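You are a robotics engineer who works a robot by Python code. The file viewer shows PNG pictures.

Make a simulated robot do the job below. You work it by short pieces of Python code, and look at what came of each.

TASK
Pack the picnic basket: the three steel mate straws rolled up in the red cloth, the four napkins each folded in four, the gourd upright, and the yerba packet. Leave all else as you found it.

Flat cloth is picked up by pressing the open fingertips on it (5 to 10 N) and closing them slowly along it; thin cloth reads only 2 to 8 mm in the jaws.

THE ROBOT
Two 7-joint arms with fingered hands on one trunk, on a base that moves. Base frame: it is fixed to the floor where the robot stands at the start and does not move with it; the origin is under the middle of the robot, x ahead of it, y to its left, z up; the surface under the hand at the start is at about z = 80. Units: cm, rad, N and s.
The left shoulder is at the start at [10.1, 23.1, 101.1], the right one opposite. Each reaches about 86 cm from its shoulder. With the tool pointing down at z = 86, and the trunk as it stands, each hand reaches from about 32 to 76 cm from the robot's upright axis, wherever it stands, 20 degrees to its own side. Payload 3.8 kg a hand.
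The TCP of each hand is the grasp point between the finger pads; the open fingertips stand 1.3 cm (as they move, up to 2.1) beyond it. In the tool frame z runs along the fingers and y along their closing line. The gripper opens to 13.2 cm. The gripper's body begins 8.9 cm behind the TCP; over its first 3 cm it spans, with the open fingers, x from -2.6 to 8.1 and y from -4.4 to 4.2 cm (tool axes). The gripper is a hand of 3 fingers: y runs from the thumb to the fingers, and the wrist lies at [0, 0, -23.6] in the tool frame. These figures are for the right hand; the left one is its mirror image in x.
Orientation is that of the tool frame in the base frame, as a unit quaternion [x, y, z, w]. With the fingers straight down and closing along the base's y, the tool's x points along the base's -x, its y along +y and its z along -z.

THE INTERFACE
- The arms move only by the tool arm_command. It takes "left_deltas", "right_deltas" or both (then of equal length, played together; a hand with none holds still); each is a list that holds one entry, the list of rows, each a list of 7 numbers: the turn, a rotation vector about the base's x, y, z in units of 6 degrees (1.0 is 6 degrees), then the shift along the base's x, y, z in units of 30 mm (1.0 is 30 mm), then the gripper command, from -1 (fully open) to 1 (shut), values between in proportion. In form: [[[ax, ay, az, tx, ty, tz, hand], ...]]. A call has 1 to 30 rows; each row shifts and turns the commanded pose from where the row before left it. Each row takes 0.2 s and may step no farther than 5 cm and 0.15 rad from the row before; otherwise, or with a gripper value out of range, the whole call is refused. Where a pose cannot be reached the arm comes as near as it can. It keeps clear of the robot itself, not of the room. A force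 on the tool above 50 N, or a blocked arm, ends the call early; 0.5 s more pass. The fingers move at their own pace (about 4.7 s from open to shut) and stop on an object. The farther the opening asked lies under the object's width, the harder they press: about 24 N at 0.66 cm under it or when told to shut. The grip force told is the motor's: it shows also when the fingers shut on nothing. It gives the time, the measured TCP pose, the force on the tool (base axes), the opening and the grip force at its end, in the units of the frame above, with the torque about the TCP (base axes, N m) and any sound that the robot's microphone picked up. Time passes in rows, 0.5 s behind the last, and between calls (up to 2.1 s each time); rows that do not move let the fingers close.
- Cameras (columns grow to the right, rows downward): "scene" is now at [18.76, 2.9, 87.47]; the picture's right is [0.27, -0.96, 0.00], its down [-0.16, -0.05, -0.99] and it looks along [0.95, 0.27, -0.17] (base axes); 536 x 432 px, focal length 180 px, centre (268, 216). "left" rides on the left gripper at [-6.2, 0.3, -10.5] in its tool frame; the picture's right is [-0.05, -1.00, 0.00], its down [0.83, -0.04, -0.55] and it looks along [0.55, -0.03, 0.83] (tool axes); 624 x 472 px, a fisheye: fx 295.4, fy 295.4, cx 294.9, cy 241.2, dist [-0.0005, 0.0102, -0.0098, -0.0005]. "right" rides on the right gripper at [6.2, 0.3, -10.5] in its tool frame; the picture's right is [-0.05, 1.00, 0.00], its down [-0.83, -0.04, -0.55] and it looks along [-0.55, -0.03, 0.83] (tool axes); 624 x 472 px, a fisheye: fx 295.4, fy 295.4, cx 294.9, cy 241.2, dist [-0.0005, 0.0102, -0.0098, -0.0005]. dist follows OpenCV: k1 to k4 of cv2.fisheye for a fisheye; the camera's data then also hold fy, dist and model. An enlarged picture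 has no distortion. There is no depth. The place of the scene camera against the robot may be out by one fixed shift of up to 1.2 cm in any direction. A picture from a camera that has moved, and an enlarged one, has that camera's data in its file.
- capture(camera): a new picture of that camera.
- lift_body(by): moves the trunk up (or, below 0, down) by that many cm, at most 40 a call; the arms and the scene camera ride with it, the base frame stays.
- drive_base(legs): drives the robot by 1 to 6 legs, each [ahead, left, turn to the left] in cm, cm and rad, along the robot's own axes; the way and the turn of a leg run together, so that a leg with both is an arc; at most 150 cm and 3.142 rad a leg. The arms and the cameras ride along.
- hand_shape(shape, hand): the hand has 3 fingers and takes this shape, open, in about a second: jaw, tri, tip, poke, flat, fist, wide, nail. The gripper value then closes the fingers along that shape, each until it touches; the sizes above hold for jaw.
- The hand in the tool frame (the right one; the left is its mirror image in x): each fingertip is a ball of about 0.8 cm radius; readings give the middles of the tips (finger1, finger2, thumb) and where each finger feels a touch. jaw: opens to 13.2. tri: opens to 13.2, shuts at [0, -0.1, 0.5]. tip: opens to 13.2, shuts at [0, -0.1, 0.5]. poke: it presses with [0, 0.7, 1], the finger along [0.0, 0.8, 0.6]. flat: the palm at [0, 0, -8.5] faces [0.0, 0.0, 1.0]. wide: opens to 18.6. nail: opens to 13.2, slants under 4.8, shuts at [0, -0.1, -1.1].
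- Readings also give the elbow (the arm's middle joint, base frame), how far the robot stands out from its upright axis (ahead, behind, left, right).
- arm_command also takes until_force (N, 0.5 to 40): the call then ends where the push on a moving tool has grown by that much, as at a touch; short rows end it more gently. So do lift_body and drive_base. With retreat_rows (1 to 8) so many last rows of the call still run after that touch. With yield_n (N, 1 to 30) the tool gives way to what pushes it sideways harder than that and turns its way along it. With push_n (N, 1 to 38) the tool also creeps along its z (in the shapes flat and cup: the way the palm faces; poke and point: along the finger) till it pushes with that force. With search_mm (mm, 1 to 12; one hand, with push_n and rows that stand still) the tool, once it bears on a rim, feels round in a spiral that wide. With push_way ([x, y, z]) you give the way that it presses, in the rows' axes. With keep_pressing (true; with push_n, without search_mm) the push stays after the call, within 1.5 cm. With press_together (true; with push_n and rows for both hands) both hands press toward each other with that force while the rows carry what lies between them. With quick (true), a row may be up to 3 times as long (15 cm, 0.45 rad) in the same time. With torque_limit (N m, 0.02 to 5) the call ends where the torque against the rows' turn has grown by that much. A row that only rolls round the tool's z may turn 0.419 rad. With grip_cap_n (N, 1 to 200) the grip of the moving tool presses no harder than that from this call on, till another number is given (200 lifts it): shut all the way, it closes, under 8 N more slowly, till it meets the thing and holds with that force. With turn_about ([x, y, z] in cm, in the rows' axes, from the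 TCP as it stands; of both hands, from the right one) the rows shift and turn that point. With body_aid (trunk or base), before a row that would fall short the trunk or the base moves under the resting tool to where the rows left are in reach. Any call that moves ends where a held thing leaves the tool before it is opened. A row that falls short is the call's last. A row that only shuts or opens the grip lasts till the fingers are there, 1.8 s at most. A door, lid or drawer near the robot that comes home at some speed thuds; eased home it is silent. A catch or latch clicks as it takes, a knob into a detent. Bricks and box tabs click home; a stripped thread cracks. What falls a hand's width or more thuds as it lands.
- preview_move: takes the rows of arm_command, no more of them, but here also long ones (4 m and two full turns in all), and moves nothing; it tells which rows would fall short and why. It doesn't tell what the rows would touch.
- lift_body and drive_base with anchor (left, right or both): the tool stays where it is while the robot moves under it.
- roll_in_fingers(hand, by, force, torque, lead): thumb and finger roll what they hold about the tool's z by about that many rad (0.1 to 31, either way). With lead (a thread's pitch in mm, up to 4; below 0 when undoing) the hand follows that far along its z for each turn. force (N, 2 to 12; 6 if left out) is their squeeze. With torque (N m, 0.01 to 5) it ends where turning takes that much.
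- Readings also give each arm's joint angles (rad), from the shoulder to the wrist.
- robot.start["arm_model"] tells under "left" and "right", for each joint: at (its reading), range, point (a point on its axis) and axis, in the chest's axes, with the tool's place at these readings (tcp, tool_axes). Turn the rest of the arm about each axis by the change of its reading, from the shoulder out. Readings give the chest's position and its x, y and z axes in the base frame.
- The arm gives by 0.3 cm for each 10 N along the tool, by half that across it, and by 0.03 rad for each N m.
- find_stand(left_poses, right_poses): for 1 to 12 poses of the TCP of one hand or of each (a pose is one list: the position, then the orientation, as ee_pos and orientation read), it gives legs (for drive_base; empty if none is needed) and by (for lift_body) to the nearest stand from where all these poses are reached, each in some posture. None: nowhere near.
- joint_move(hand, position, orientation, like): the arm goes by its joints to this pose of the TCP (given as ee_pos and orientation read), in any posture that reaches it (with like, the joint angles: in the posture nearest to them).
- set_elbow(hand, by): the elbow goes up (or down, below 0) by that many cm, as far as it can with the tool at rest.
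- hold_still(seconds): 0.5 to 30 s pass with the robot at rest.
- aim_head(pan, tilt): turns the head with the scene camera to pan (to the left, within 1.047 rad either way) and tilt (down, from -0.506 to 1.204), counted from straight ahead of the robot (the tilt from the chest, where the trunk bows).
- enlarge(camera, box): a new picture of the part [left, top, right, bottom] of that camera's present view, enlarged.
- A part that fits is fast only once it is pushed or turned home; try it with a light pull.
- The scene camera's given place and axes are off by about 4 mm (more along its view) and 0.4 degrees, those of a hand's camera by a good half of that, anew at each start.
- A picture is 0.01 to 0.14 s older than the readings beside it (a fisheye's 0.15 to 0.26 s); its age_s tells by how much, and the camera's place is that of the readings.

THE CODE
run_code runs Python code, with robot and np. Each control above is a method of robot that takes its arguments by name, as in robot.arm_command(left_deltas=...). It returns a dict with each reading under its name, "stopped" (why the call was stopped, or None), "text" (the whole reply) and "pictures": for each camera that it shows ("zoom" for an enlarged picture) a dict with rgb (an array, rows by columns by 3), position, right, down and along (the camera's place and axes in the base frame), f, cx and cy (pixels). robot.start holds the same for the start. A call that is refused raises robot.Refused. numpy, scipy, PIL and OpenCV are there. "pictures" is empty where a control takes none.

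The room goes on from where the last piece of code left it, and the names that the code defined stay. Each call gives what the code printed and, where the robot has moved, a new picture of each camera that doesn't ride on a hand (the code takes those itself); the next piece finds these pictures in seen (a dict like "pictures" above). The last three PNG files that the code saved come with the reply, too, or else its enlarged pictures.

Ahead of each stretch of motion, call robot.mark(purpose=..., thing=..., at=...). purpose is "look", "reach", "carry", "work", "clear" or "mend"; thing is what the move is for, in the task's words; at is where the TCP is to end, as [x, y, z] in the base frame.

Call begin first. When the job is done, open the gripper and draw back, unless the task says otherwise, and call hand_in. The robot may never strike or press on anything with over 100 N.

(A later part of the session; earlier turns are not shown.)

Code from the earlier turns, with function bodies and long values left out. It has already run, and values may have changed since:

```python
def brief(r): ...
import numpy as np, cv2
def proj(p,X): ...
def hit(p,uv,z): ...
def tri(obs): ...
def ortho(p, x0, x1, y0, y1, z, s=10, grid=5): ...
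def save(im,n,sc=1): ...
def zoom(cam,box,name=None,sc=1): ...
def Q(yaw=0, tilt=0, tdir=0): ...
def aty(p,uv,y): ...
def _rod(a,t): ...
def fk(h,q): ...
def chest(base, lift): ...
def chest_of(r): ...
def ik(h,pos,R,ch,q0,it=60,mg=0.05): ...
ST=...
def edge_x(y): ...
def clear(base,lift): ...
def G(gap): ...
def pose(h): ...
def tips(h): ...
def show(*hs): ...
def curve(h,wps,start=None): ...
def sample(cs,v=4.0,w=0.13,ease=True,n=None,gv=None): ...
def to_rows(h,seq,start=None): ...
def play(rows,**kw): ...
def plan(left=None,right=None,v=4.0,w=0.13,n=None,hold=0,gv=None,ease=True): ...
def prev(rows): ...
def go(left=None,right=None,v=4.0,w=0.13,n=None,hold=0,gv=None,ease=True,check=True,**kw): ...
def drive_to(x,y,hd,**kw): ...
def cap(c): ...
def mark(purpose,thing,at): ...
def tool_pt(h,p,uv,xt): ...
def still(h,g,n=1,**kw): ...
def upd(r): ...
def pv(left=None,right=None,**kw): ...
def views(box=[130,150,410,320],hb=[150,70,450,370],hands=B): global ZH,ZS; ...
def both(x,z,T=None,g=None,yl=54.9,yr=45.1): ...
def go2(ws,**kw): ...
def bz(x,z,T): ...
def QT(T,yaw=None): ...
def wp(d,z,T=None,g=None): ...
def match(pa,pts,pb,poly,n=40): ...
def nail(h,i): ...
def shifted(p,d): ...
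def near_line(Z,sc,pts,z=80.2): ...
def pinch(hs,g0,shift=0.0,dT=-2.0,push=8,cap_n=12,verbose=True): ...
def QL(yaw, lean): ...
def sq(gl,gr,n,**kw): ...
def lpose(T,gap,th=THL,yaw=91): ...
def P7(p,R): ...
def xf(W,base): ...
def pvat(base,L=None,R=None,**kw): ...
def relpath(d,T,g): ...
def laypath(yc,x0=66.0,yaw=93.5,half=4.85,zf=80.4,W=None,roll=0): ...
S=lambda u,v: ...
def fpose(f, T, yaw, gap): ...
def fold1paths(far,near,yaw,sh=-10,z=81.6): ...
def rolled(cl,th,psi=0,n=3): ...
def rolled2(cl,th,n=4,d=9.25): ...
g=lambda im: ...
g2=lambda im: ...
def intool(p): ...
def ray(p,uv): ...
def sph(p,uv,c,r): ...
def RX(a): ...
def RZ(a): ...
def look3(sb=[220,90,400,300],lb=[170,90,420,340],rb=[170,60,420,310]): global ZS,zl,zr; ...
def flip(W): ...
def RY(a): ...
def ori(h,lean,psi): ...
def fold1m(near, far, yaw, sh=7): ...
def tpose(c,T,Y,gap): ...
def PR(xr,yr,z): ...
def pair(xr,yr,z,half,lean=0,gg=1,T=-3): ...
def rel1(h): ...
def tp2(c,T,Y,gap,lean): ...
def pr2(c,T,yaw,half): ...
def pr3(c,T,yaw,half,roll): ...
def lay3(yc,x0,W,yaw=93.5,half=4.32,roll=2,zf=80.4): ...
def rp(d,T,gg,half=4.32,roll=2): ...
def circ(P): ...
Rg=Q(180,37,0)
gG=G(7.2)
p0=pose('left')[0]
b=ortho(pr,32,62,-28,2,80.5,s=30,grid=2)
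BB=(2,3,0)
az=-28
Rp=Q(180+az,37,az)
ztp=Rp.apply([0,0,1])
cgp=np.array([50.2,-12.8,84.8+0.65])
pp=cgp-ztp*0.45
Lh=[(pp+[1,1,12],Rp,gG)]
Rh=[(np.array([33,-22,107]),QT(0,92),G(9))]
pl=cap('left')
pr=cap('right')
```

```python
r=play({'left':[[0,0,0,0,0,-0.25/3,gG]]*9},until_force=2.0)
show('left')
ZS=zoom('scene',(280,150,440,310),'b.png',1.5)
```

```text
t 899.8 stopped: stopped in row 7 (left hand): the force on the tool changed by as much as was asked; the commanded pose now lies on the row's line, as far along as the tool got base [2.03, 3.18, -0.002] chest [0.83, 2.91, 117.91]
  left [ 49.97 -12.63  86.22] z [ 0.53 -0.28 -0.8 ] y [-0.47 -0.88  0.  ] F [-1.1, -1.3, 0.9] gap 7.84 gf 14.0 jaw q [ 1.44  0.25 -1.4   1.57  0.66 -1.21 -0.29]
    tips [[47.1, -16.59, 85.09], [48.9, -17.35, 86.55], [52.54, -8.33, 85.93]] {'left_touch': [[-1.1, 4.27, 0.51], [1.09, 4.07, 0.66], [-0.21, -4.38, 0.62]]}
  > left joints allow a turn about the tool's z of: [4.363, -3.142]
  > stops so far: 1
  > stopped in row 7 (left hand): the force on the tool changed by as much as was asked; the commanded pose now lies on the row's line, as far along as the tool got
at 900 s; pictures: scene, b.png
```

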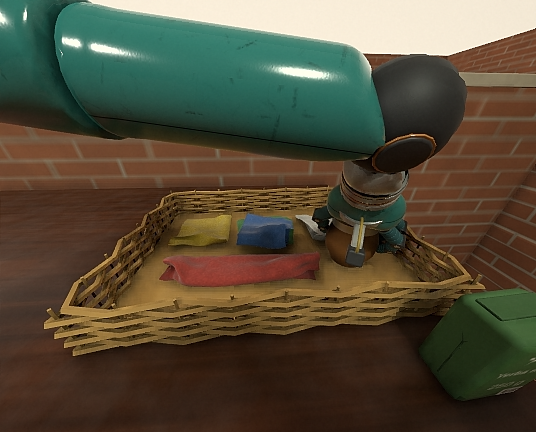

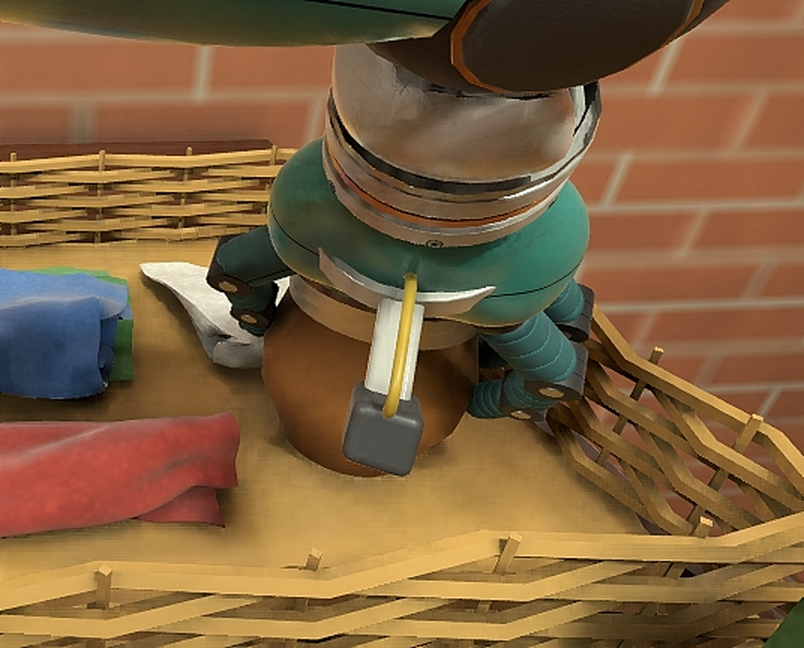

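```python
mark('clear','gourd',[44,14,105])
p0=pose('left')[0]
play({'left':[[0,0,0,0,0,0,G(8.6)],[0,0,0,0,0,0,G(9.6)],[0,0,0,0,0,0,G(10.8)]]})
show('left')
Lh=[(p0-ztp*3+[0,0,0.8],Rp,G(11)),(p0-ztp*8+[0,0,3],Rp,G(11)),(np.array([44,-2,102]),Q(160,30,-20),G(10)),(np.array([44,16,105]),Q(165,20,-10),G(9))]
print(pv(Lh,None))
go(Lh,v=3)
show('left','right')
ZS=zoom('scene',(280,180,440,320),'b.png',1.5)
ZR=zoom('right',(100,70,380,300),'a.png',1.6)
```

```text
t 901.7 stopped: None base [2.03, 3.18, -0.002] chest [0.84, 2.91, 117.92]
  left [ 49.99 -12.63  86.22] z [ 0.53 -0.28 -0.8 ] y [-0.47 -0.88  0.  ] F [-1.2, -1.4, 0.5] gap 10.7 gf 0.1 jaw q [ 1.44  0.25 -1.4   1.57  0.66 -1.21 -0.29]
    tips [[46.48, -17.79, 85.13], [48.16, -18.79, 86.55], [53.18, -7.18, 85.97]] {}
  > left joints allow a turn about the tool's z of: [4.363, -3.142]
  > stops so far: 1
(11, ['every row is in reach'])
t 905.1 stopped: None base [2.03, 3.18, -0.002] chest [0.8, 2.92, 117.94]
  left [ 43.96  16.07 104.99] z [ 0.34 -0.06 -0.94] y [-0.26 -0.97 -0.03] F [-0.4, -1.3, 0.5] gap 9.05 gf 0.1 jaw q [ 1.48  1.05 -0.91  2.21  1.42 -1.67 -0.4 ]
    tips [[41.68, 11.18, 103.96], [43.81, 10.61, 104.8], [45.39, 21.32, 104.76]] {}
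  right [ 33.16 -21.93 107.01] z [ 0.01  0.   -1.  ] y [-1.   -0.04 -0.01] F [-0.1, 0.0, 0.1] gap 8.8 gf 0.0 jaw q [ 2.29  1.57 -1.86  2.33 -1.14  1.38  1.05]
    tips [[27.99, -23.33, 106.45], [27.93, -20.93, 106.34], [38.54, -21.74, 106.6]] {}
  > left joints allow a turn about the tool's z of: [2.618, -3.491]
  > stops so far: 1
at 905 s; pictures: scene, b.png, a.png
```

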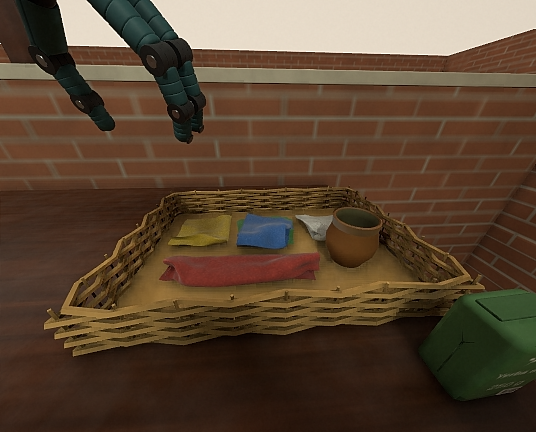

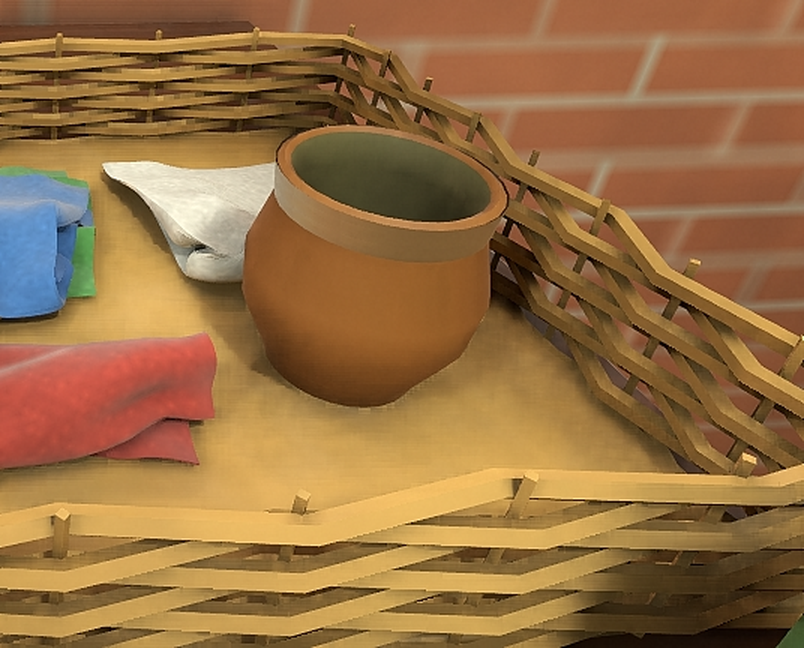

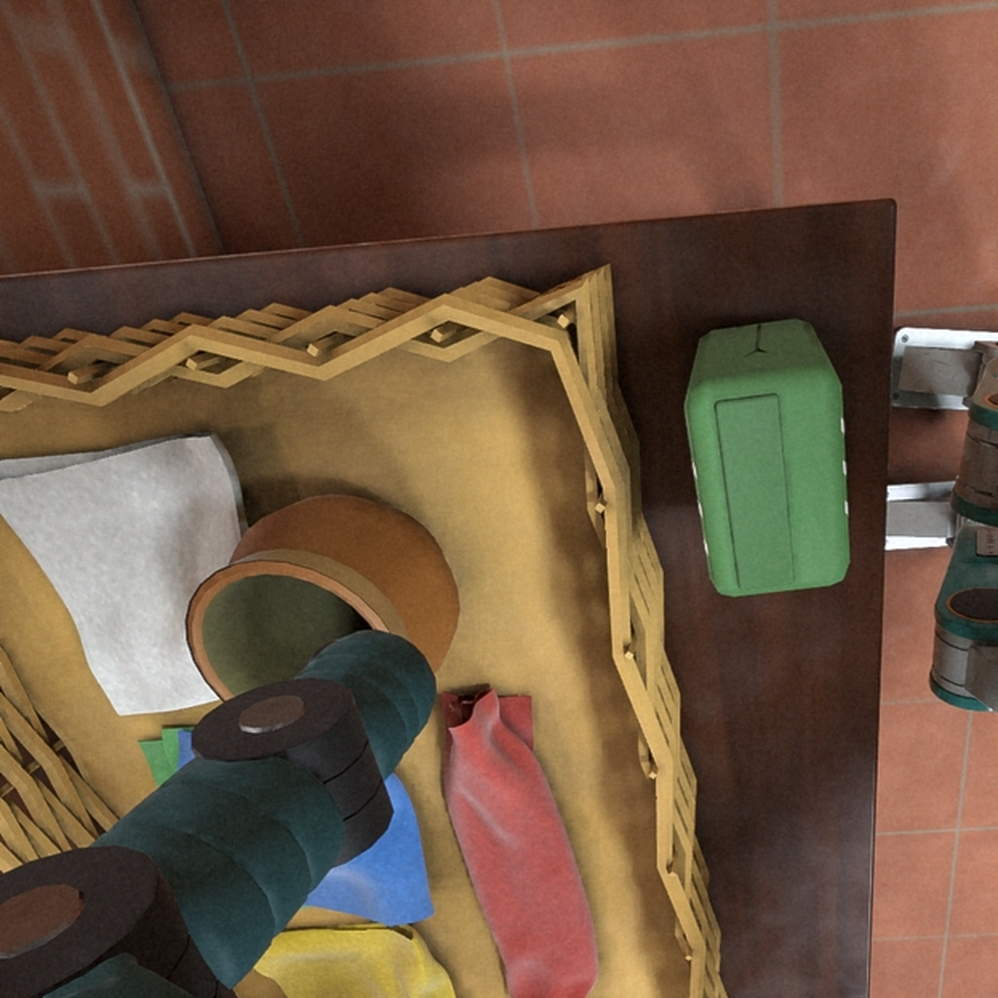

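```python
ZS=zoom('scene',(405,275,535,410),'b.png',1.5)
ZR=zoom('right',(260,90,360,210),'a.png',1.4)
print(ZR['position'],ZS['position'])
```

```text
[ 33.02 -28.14 117.46] [ 23.13   2.95 105.66]
at 905 s; pictures: b.png, a.png
```

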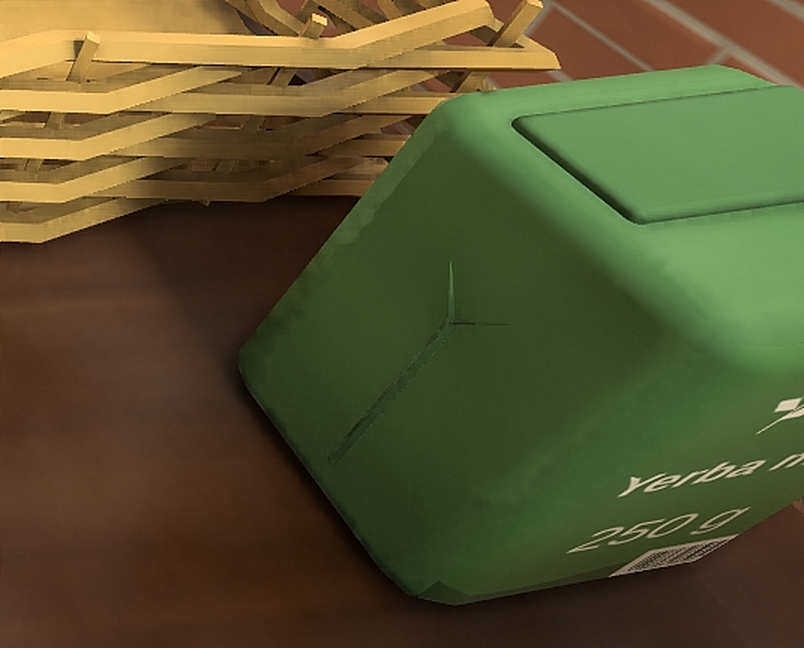

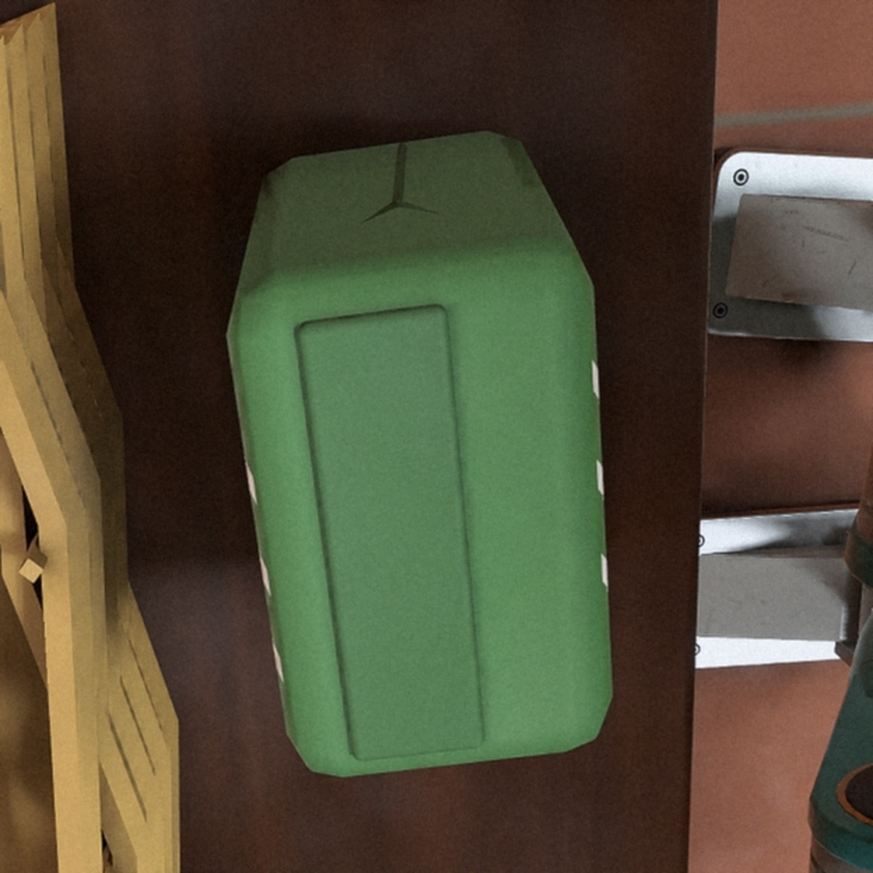

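```python
print('flap far-left',tri([(ZR,(353/1.4,758/1.4)),(ZS,(514/1.5,119/1.5))]))
print('flap near-left',tri([(ZR,(483/1.4,746/1.4)),(ZS,(640/1.5,222/1.5))]))
for n,uv in dict(b1=(293,157),b2=(488,131),b3=(266,177),b4=(520,141)).items(): print(n,hit(ZR,np.array(uv)/1.4,79.9).round(2))
for z in (91.5,92.5,93.5):
    print(z,[hit(ZR,np.array(uv)/1.4,z).round(2)[:2] for uv in [(227,335),(594,288),(612,700),(286,735),(297,323),(445,304),(483,746),(353,758),(450,768),(410,258)]])
pr=cap('right')
b=ortho(pr,34,58,-28,-2,80.5,s=30,grid=2); a=ortho(pr,34,58,-28,-2,87.7,s=30,grid=2); save(np.hstack([b,a]),'c.png',1)
```

```text
flap far-left (array([ 33.36, -16.08,  91.08]), array([0.51, 0.51]))
flap near-left (array([ 31.4 , -16.28,  91.07]), array([0.52, 0.52]))
b1 [ 33.86 -23.12  79.9 ]
b2 [ 30.33 -23.5   79.9 ]
b3 [ 34.36 -22.8   79.9 ]
b4 [ 29.75 -23.33  79.9 ]
91.5 [array([ 34.52, -22.55]), array([ 29.72, -23.07]), array([ 29.09, -17.38]), array([ 33.89, -16.89]), array([ 33.59, -22.69]), array([ 31.65, -22.9 ]), array([ 30.96, -16.67]), array([ 32.9 , -16.51]), array([ 31.44, -16.33]), array([ 32.12, -23.47])]
92.5 [array([ 34.46, -22.77]), array([ 29.85, -23.27]), array([ 29.24, -17.79]), array([ 33.86, -17.32]), array([ 33.57, -22.9 ]), array([ 31.71, -23.1 ]), array([ 31.04, -17.12]), array([ 32.9 , -16.95]), array([ 31.5 , -16.78]), array([ 32.15, -23.65])]
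93.5 [array([ 34.41, -22.98]), array([ 29.98, -23.46]), array([ 29.39, -18.21]), array([ 33.82, -17.75]), array([ 33.55, -23.11]), array([ 31.76, -23.31]), array([ 31.12, -17.56]), array([ 32.91, -17.4 ]), array([ 31.57, -17.24]), array([ 32.19, -23.83])]
at 905 s; pictures: c.png
```

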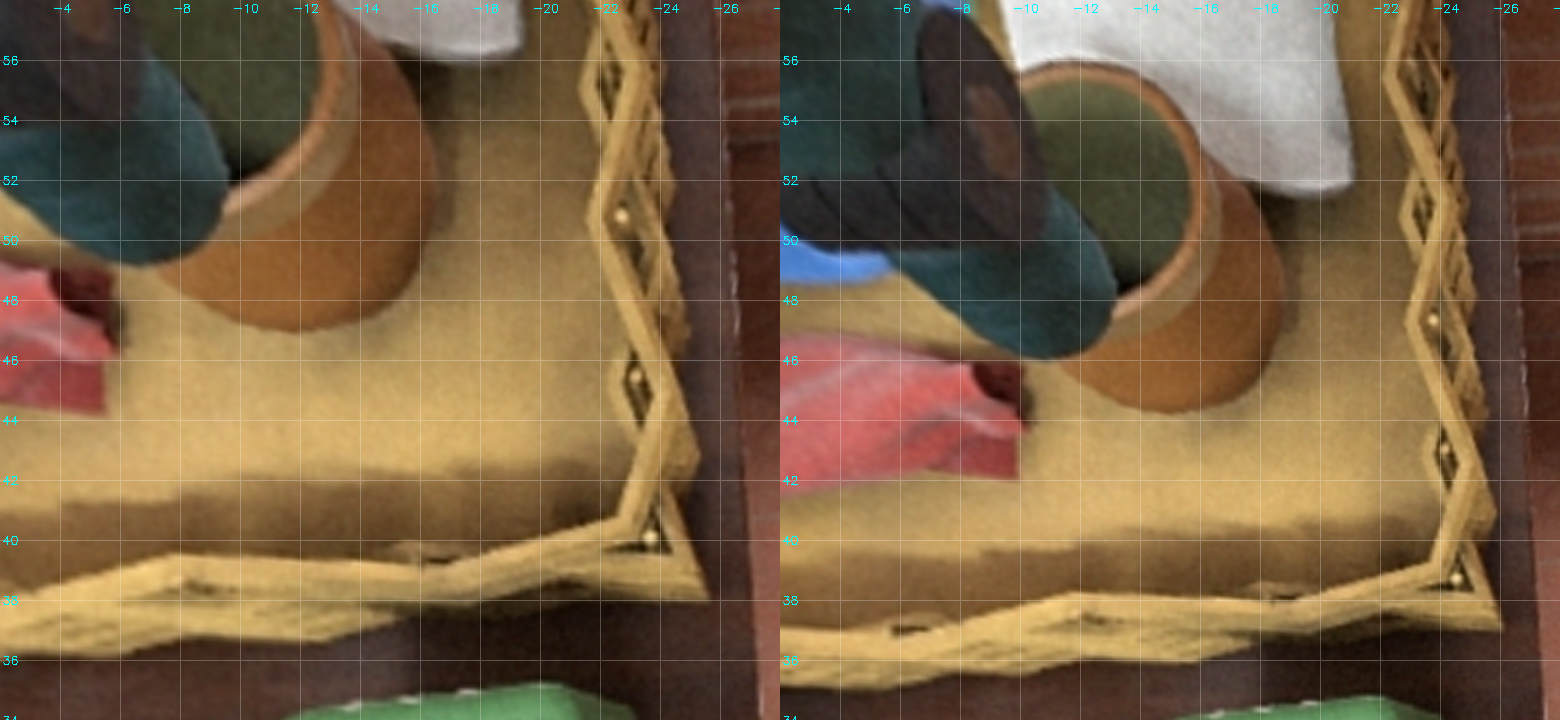

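```python
o=np.array(ZS['position'])
for b_,t_ in [((238,362),(445,98)),((425,598),(725,350))]:
    P=hit(ZS,np.array(b_)/1.5,79.9); d=hit(ZS,np.array(t_)/1.5,80)-o; t=((P[:2]-o[:2])@d[:2])/(d[:2]@d[:2]); print(P.round(1),(o+t*d).round(1))
cp=np.array([31.85,-19.75,0]); Yk=96.3
W=[(cp+[0.3,-0.5,97],Q(Yk),G(8.5)),(cp+[0,0,89.3],Q(Yk),G(8))]
W2=[(cp+[0,0,99.5],Q(Yk),1),(np.array([37,-18.8,101]),Q(95),1),(np.array([42.3,-17.8,99]),Q(94),1),(np.array([42.3,-17.8,90]),Q(94),1)]
print(pv(None,W+W2))
```

```text
[ 34.9 -16.   79.9] [ 34.9 -16.   90.4]
[ 30.4 -16.7  79.9] [ 30.5 -16.7  89.9]
(14, ['every row is in reach'])
at 905 s; pictures: scene
```

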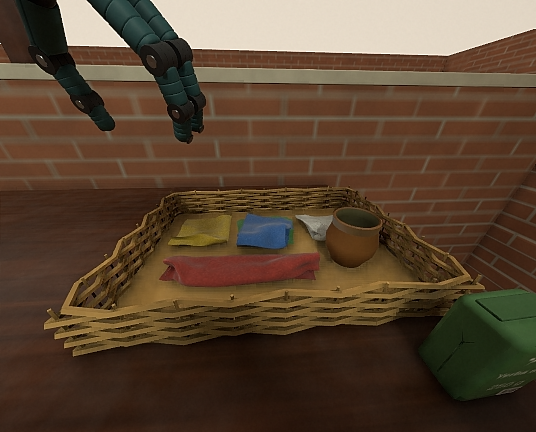

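```python
mark('reach','yerba packet',[31.85,-19.75,89.3])
go(right=[(cp+[0.4,-0.7,99],Q(95),G(7.6)),(cp+[0,0,93.2],Q(Yk),G(7.0))],v=3)
show('right')
ZR=zoom('right',(150,60,450,360),'a.png',1.4)
```

```text
t 906.8 stopped: None base [2.03, 3.18, -0.002] chest [0.8, 2.91, 117.95]
  right [ 31.87 -19.71  93.17] z [-0. -0. -1.] y [-0.99 -0.11  0.  ] F [-0.2, 0.1, 0.3] gap 6.76 gf 0.1 jaw q [ 1.99  1.37 -2.    2.44 -1.56  1.07  1.26]
    tips [[27.95, -21.38, 92.77], [27.7, -18.98, 92.71], [36.24, -19.26, 92.72]] {}
  > right joints allow a turn about the tool's z of: [1.745, -4.189]
  > stops so far: 1
at 907 s; pictures: scene, a.png
```

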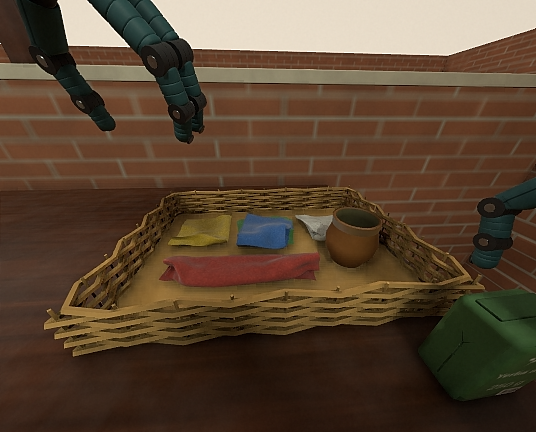

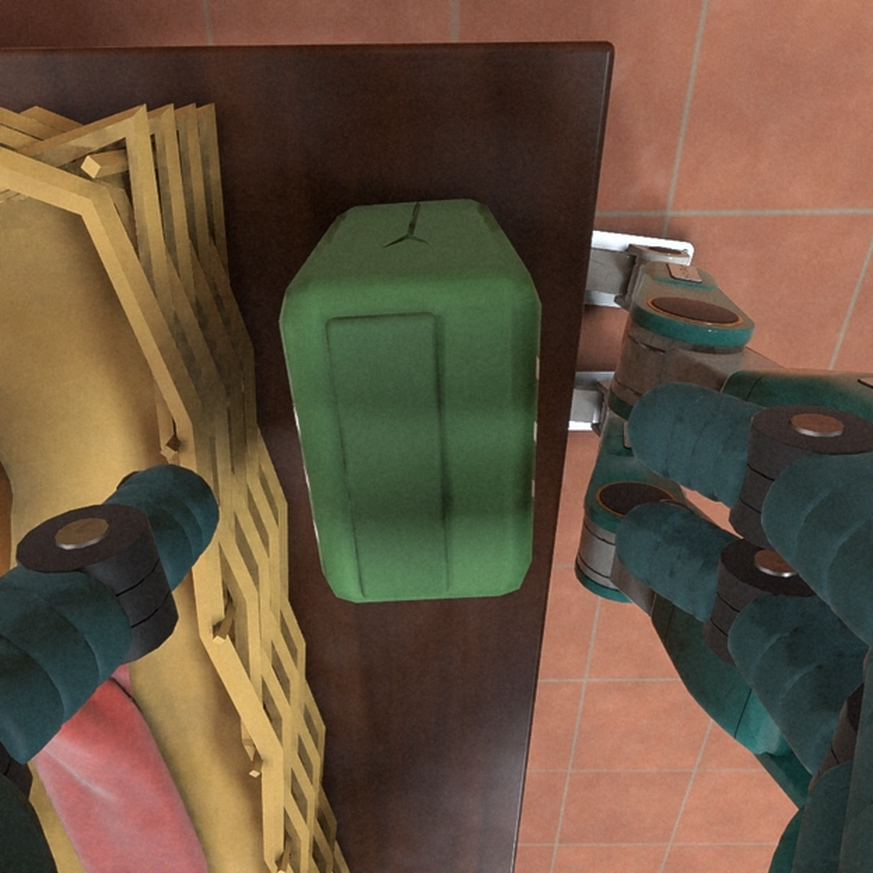

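```python
for z in (89.5,90.0,90.5):
    P=np.array([hit(ZR,np.array(uv)/1.4,z)[:2] for uv in [(279,320),(541,308),(531,565),(321,575)]]); print(z,P.round(2).tolist(),P.mean(0).round(2))
    P=np.array([hit(ZR,np.array(uv)/1.4,z)[:2] for uv in [(328,320),(436,314),(450,597),(362,600)]]); print('  flap',P.round(2).tolist())
print([hit(ZR,np.array(uv)/1.4,79.9)[:2].round(2) for uv in [(353,208),(470,198),(338,217),(489,207)]])
print('rim',[hit(ZR,np.array(uv)/1.4,87.5)[:2].round(2) for uv in [(172,447),(215,500),(220,632),(195,430)]])
```

```text
89.5 [[34.81, -21.93], [29.44, -22.45], [28.71, -16.04], [34.12, -15.44]] [ 31.77 -18.97]
  flap [[33.8, -21.98], [31.58, -22.22], [30.71, -14.89], [33.05, -14.67]]
90.0 [[34.72, -22.07], [29.54, -22.57], [28.83, -16.39], [34.05, -15.81]] [ 31.78 -19.21]
  flap [[33.74, -22.12], [31.6, -22.35], [30.76, -15.28], [33.02, -15.07]]
90.5 [[34.62, -22.21], [29.63, -22.69], [28.95, -16.73], [33.98, -16.18]] [ 31.8  -19.45]
  flap [[33.68, -22.26], [31.62, -22.48], [30.81, -15.67], [32.99, -15.46]]
[array([ 34.04, -22.9 ]), array([ 30.34, -23.37]), array([ 34.52, -22.61]), array([ 29.72, -23.15])]
rim [array([ 38.19, -17.94]), array([ 37.25, -16.38]), array([ 37.63, -11.58]), array([ 37.52, -18.45])]
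at 907 s; pictures: none, as the robot has not moved
```

```python
cp=np.array([31.72,-19.62,0])
go(right=[(cp+[0,0,89.5],Q(Yk),G(6.8))],v=1.5)
play({'right':[[0,0,0,0,0,0,G(5.6)],[0,0,0,0,0,0,G(4.2)],[0,0,0,0,0,0,G(3.6)],[0,0,0,0,0,0,G(3.6)]]},grip_cap_n=15)
show('right')
ZR=zoom('right',(150,60,450,360),'a.png',1.4)
```

```text
t 909.8 stopped: None base [2.03, 3.18, -0.002] chest [0.88, 2.91, 117.88]
  right [ 31.75 -19.69  89.52] z [-0.    0.01 -1.  ] y [-0.99 -0.12 -0.  ] F [0.7, 0.4, -0.1] gap 4.53 gf 14.4 jaw q [ 1.92  1.32 -2.05  2.42 -1.69  0.99  1.31]
    tips [[28.85, -21.2, 89.05], [28.5, -18.94, 89.05], [34.82, -19.34, 89.15]] {'right_touch': [[1.23, 2.42, 0.43], [-1.21, 2.56, 0.45], [0.01, -2.5, 0.46]]}
  > right joints allow a turn about the tool's z of: [1.571, -4.363]
  > stops so far: 1
at 910 s; pictures: scene, a.png
```

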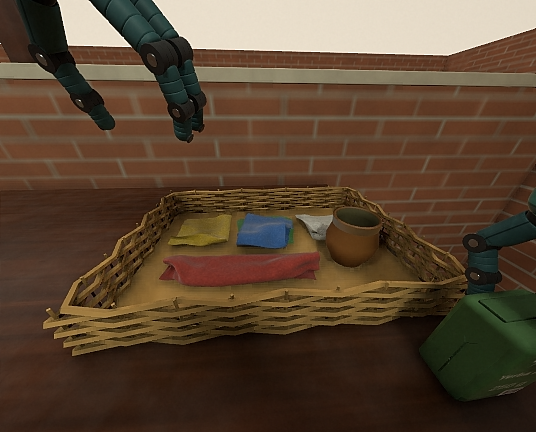

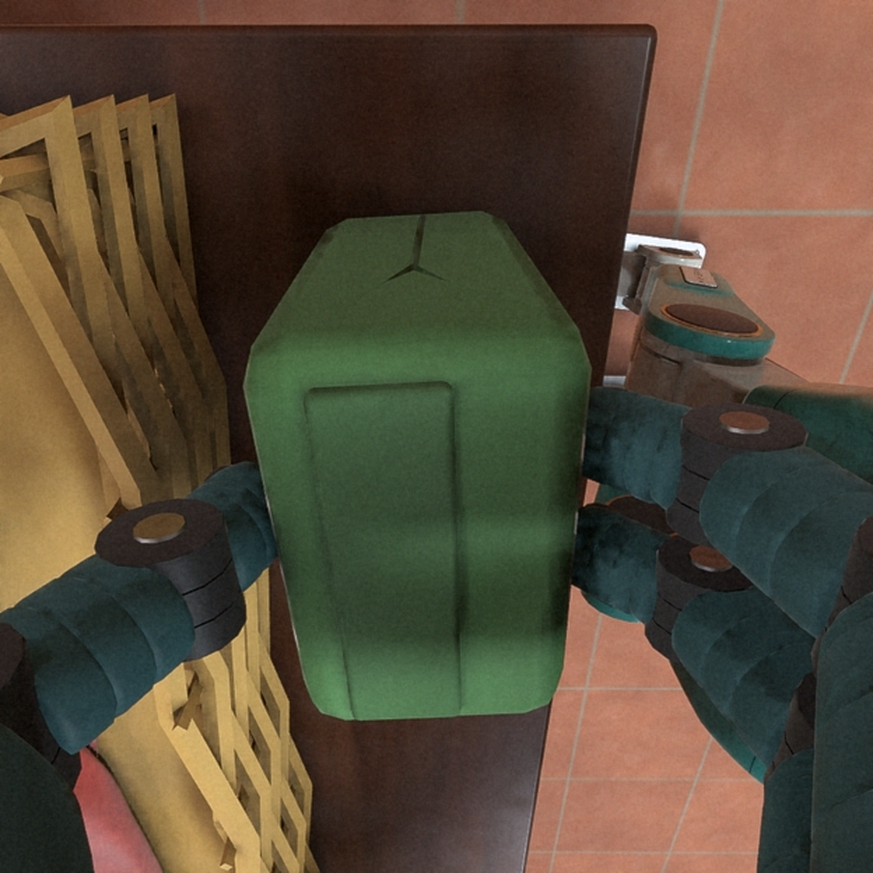

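```python
gK=G(3.6); tk=np.array([42.4,-18.0,0])
mark('carry','yerba packet',[42.4,-18,90.3])
p0=pose('right')[0]
go(right=[(p0+[-0.1,0,2],Q(Yk),gK),(p0+[0,0,9.6],Q(Yk),gK),(np.array([34,-19.3,101]),Q(96),gK),(np.array([40.5,-18.3,101]),Q(95),gK),(tk+[0,0,99.3],Q(94.5),gK)],v=2.5)
show('right')
ZR=zoom('right',(100,40,460,380),'a.png',1.4)
ZS=zoom('scene',(310,150,500,330),'b.png',1.5)
```

```text
t 912.3 stopped: None base [2.03, 3.18, -0.002] chest [0.87, 2.9, 117.89]
  right [ 42.37 -18.03  99.36] z [ 0. -0. -1.] y [-1.   -0.08 -0.  ] F [-0.1, 0.2, -2.6] gap 4.53 gf 15.3 jaw q [ 2.08  1.24 -1.91  2.05 -1.26  1.18  0.98]
    tips [[39.42, -19.44, 98.89], [39.15, -17.17, 98.87], [45.45, -17.79, 99.0]] {'right_touch': [[1.16, 2.46, 0.49], [-1.17, 2.56, 0.49], [-0.1, -2.45, 0.43]]}
  > right joints allow a turn about the tool's z of: [2.269, -4.014]
  > stops so far: 1
at 912 s; pictures: scene, a.png, b.png
```

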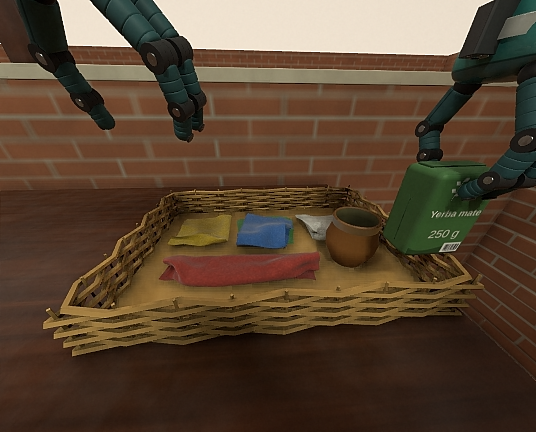

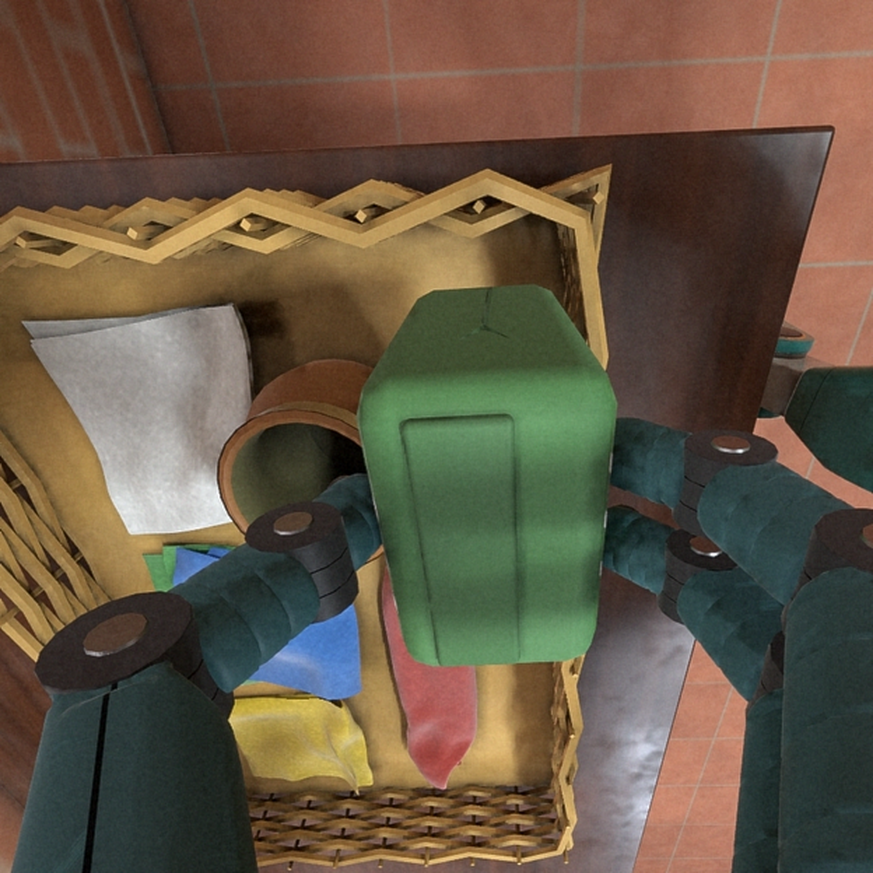

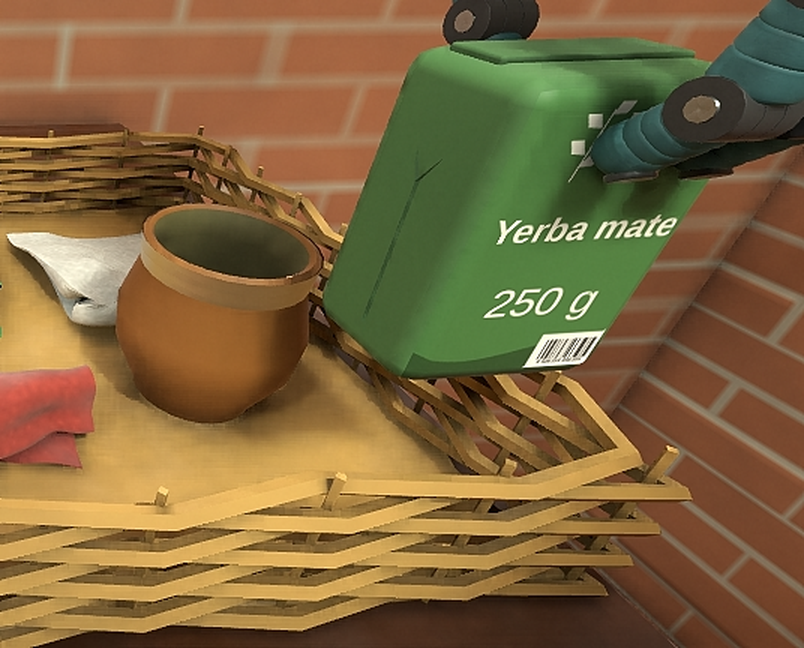

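```python
f=lambda uv,z: hit(ZR,np.array(uv)/1.4,z)[:2].round(2).tolist()
print('packet bottom',[f(uv,89.7) for uv in [(432,291),(535,285),(418,303),(552,293)]])
print('right wall top inner',[f(uv,87.3) for uv in [(365,248),(487,190),(570,228),(140,265)]])
print('right wall lower inner',[f(uv,85.5) for uv in [(470,238),(560,225)]],[f(uv,81.5) for uv in [(470,238),(560,225)]])
print('near wall inner top',[f(uv,87.3) for uv in [(575,232),(585,290),(590,340)]], 'bottom',[f(uv,80.6) for uv in [(556,225),(562,290),(572,318)]])
rim=[(218,465),(235,430),(280,410),(330,412),(355,425),(225,505),(243,535)]
print('gourd rim',circ([hit(ZR,np.array(p)/1.4,89.7) for p in rim]))
```

```text
packet bottom [[44.48, -21.47], [40.76, -21.77], [45.01, -21.05], [40.12, -21.52]]
right wall top inner [[47.28, -22.59], [42.57, -24.58], [39.37, -23.47], [56.26, -21.76]]
right wall lower inner [[43.24, -22.94], [39.55, -23.5]] [[43.36, -22.72], [39.06, -23.38]]
near wall inner top [[39.17, -23.34], [38.51, -21.34], [38.04, -19.42]] bottom [[39.15, -23.35], [38.53, -20.45], [37.84, -19.09]]
gourd rim (array([ 50.13, -12.65]), 4.29)
at 912 s; pictures: none, as the robot has not moved
```

```python
tk=np.array([42.3,-17.9,0])
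go(right=[(tk+[0,0,91.7],Q(94.5),gK)],v=2)
play({'right':[[0,0,0,0,0,-0.25/3,gK]]*9},until_force=3.0)
show('right')
ZR=zoom('right',(100,40,460,380),'a.png',1.4)
```

```text
t 915.7 stopped: stopped in row 7 (right hand): the force on the tool changed by as much as was asked; the commanded pose now lies on the row's line, as far along as the tool got base [2.03, 3.18, -0.002] chest [0.85, 2.9, 117.9]
  right [ 42.34 -17.85  90.35] z [-0.01 -0.   -1.  ] y [-1.   -0.07  0.01] F [0.1, -0.3, -2.0] gap 4.53 gf 15.4 jaw q [ 1.92  1.14 -1.98  2.03 -1.43  1.01  1.07]
    tips [[39.37, -19.24, 89.91], [39.12, -16.96, 89.89], [45.42, -17.63, 89.96]] {'right_touch': [[1.17, 2.52, 0.48], [-1.19, 2.46, 0.5], [-0.01, -2.5, 0.41]]}
  > right joints allow a turn about the tool's z of: [1.92, -4.014]
  > stops so far: 1
  > stopped in row 7 (right hand): the force on the tool changed by as much as was asked; the commanded pose now lies on the row's line, as far along as the tool got
at 916 s; pictures: scene, a.png
```

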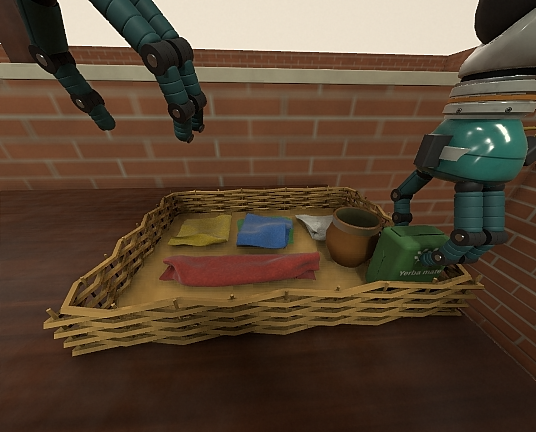

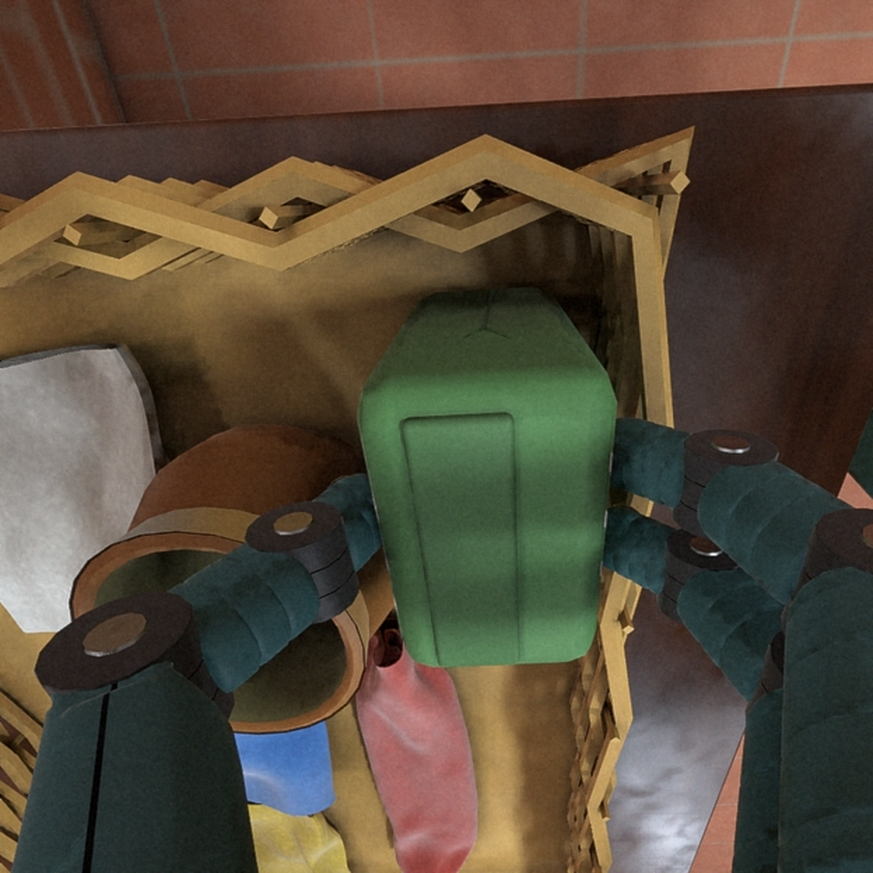

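```python
mark('clear','yerba packet',[38,-25,107])
play({'right':[[0,0,0,0,0,-0.1/3,gK],[0,0,0,0,0,0,gK],[0,0,0,0,0,0,G(5.3)],[0,0,0,0,0,0,G(6.3)]]})
show('right')
p0=pose('right')[0]
Rh=[(p0+[0,0,4],Q(94.5),G(6.5)),(p0+[0,-1,10],Q(94.5),G(9)),(np.array([39,-24,107]),Q(94.5),-1)]
pL,RL_=pose('left')
Lh=[(pL+[-0.5,1,0.3],RL_,G(9.5)),(pL+[-2,4,1],RL_,G(11)),(np.array([40,24,107]),RL_,-1)]
print(pv(Lh,Rh))
go(Lh,Rh,v=2.5,hold=1)
show('left','right')
ZS=zoom('scene',(130,160,490,330),'b.png',2.2)
pl=cap('left'); pr=cap('right')
save(np.hstack([pl['rgb'],pr['rgb']]),'a.png',1)
```

```text
t 917.2 stopped: None base [2.03, 3.18, -0.002] chest [0.86, 2.91, 117.9]
  right [ 42.25 -17.83  90.26] z [-0.01 -0.   -1.  ] y [-1.   -0.07  0.01] F [-0.3, -0.2, -0.2] gap 6.17 gf 0.1 jaw q [ 1.92  1.14 -1.98  2.03 -1.43  1.01  1.07]
    tips [[38.47, -19.38, 89.8], [38.2, -16.95, 89.79], [46.2, -17.48, 89.85]] {}
  > right joints allow a turn about the tool's z of: [1.92, -4.014]
  > stops so far: 1
(6, ['every row is in reach'])
t 919.4 stopped: None base [2.03, 3.18, -0.002] chest [0.91, 2.9, 117.85]
  left [ 39.95  23.97 106.99] z [ 0.34 -0.06 -0.94] y [-0.26 -0.97 -0.03] F [0.0, -1.4, 0.5] gap 13.18 gf 0.1 jaw q [ 1.37  1.38 -0.75  2.37  1.58 -1.61 -0.52]
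    tips [[37.06, 17.13, 105.91], [39.25, 16.48, 106.78], [41.95, 31.17, 106.8]] {}
  right [ 38.93 -23.98 106.92] z [ 0. -0. -1.] y [-1.   -0.08 -0.  ] F [0.2, 0.3, 0.2] gap 13.18 gf 0.0 jaw q [ 2.21  1.51 -1.85  2.12 -1.16  1.4   0.85]
    tips [[31.62, -25.81, 106.45], [31.47, -23.4, 106.35], [46.37, -23.33, 106.62]] {}
  > left joints allow a turn about the tool's z of: [2.443, -3.491]
  > right joints allow a turn about the tool's z of: [2.269, -3.84]
  > stops so far: 1
at 919 s; pictures: scene, b.png, a.png
```

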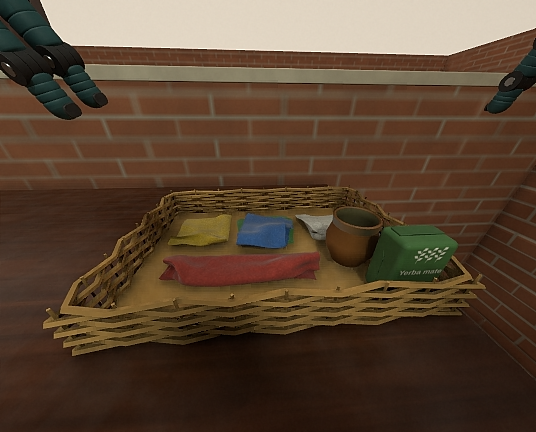

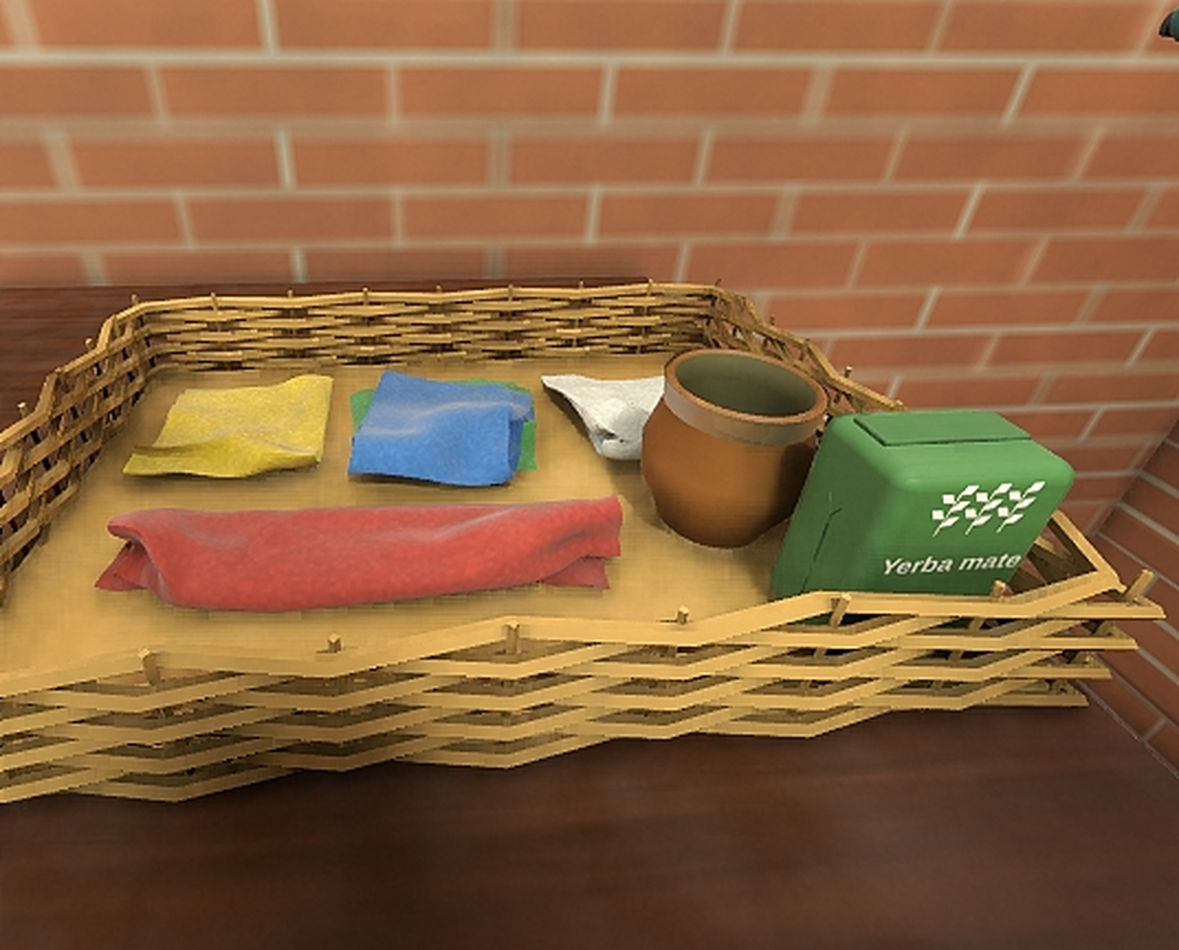

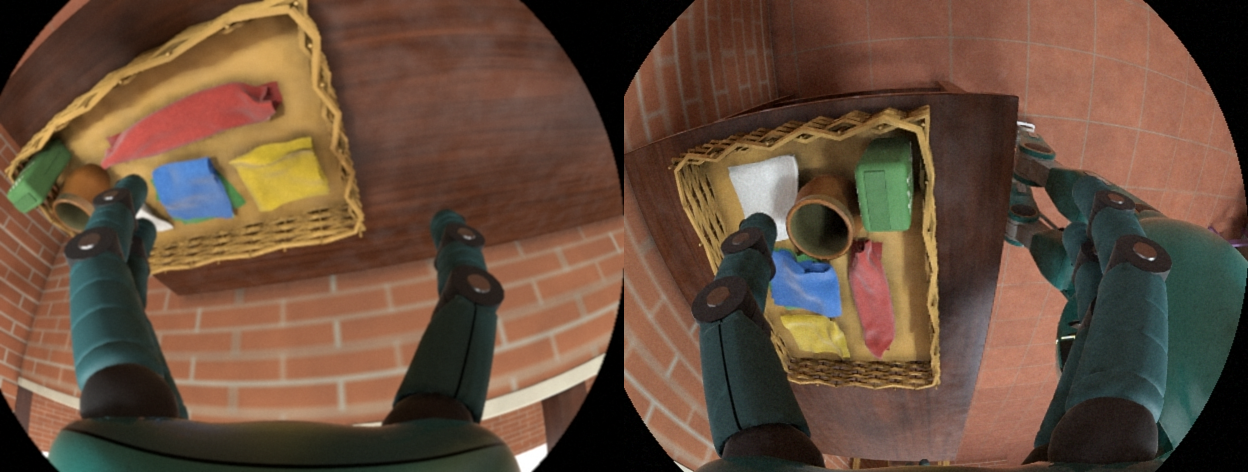

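```python
ZL=zoom('left',(90,50,350,240),'a.png',1.8)
ZR=zoom('right',(85,115,315,365),'b.png',1.8)
rim=[]
print(ST['clock'])
```

```text
919.4
at 919 s; pictures: a.png, b.png
```

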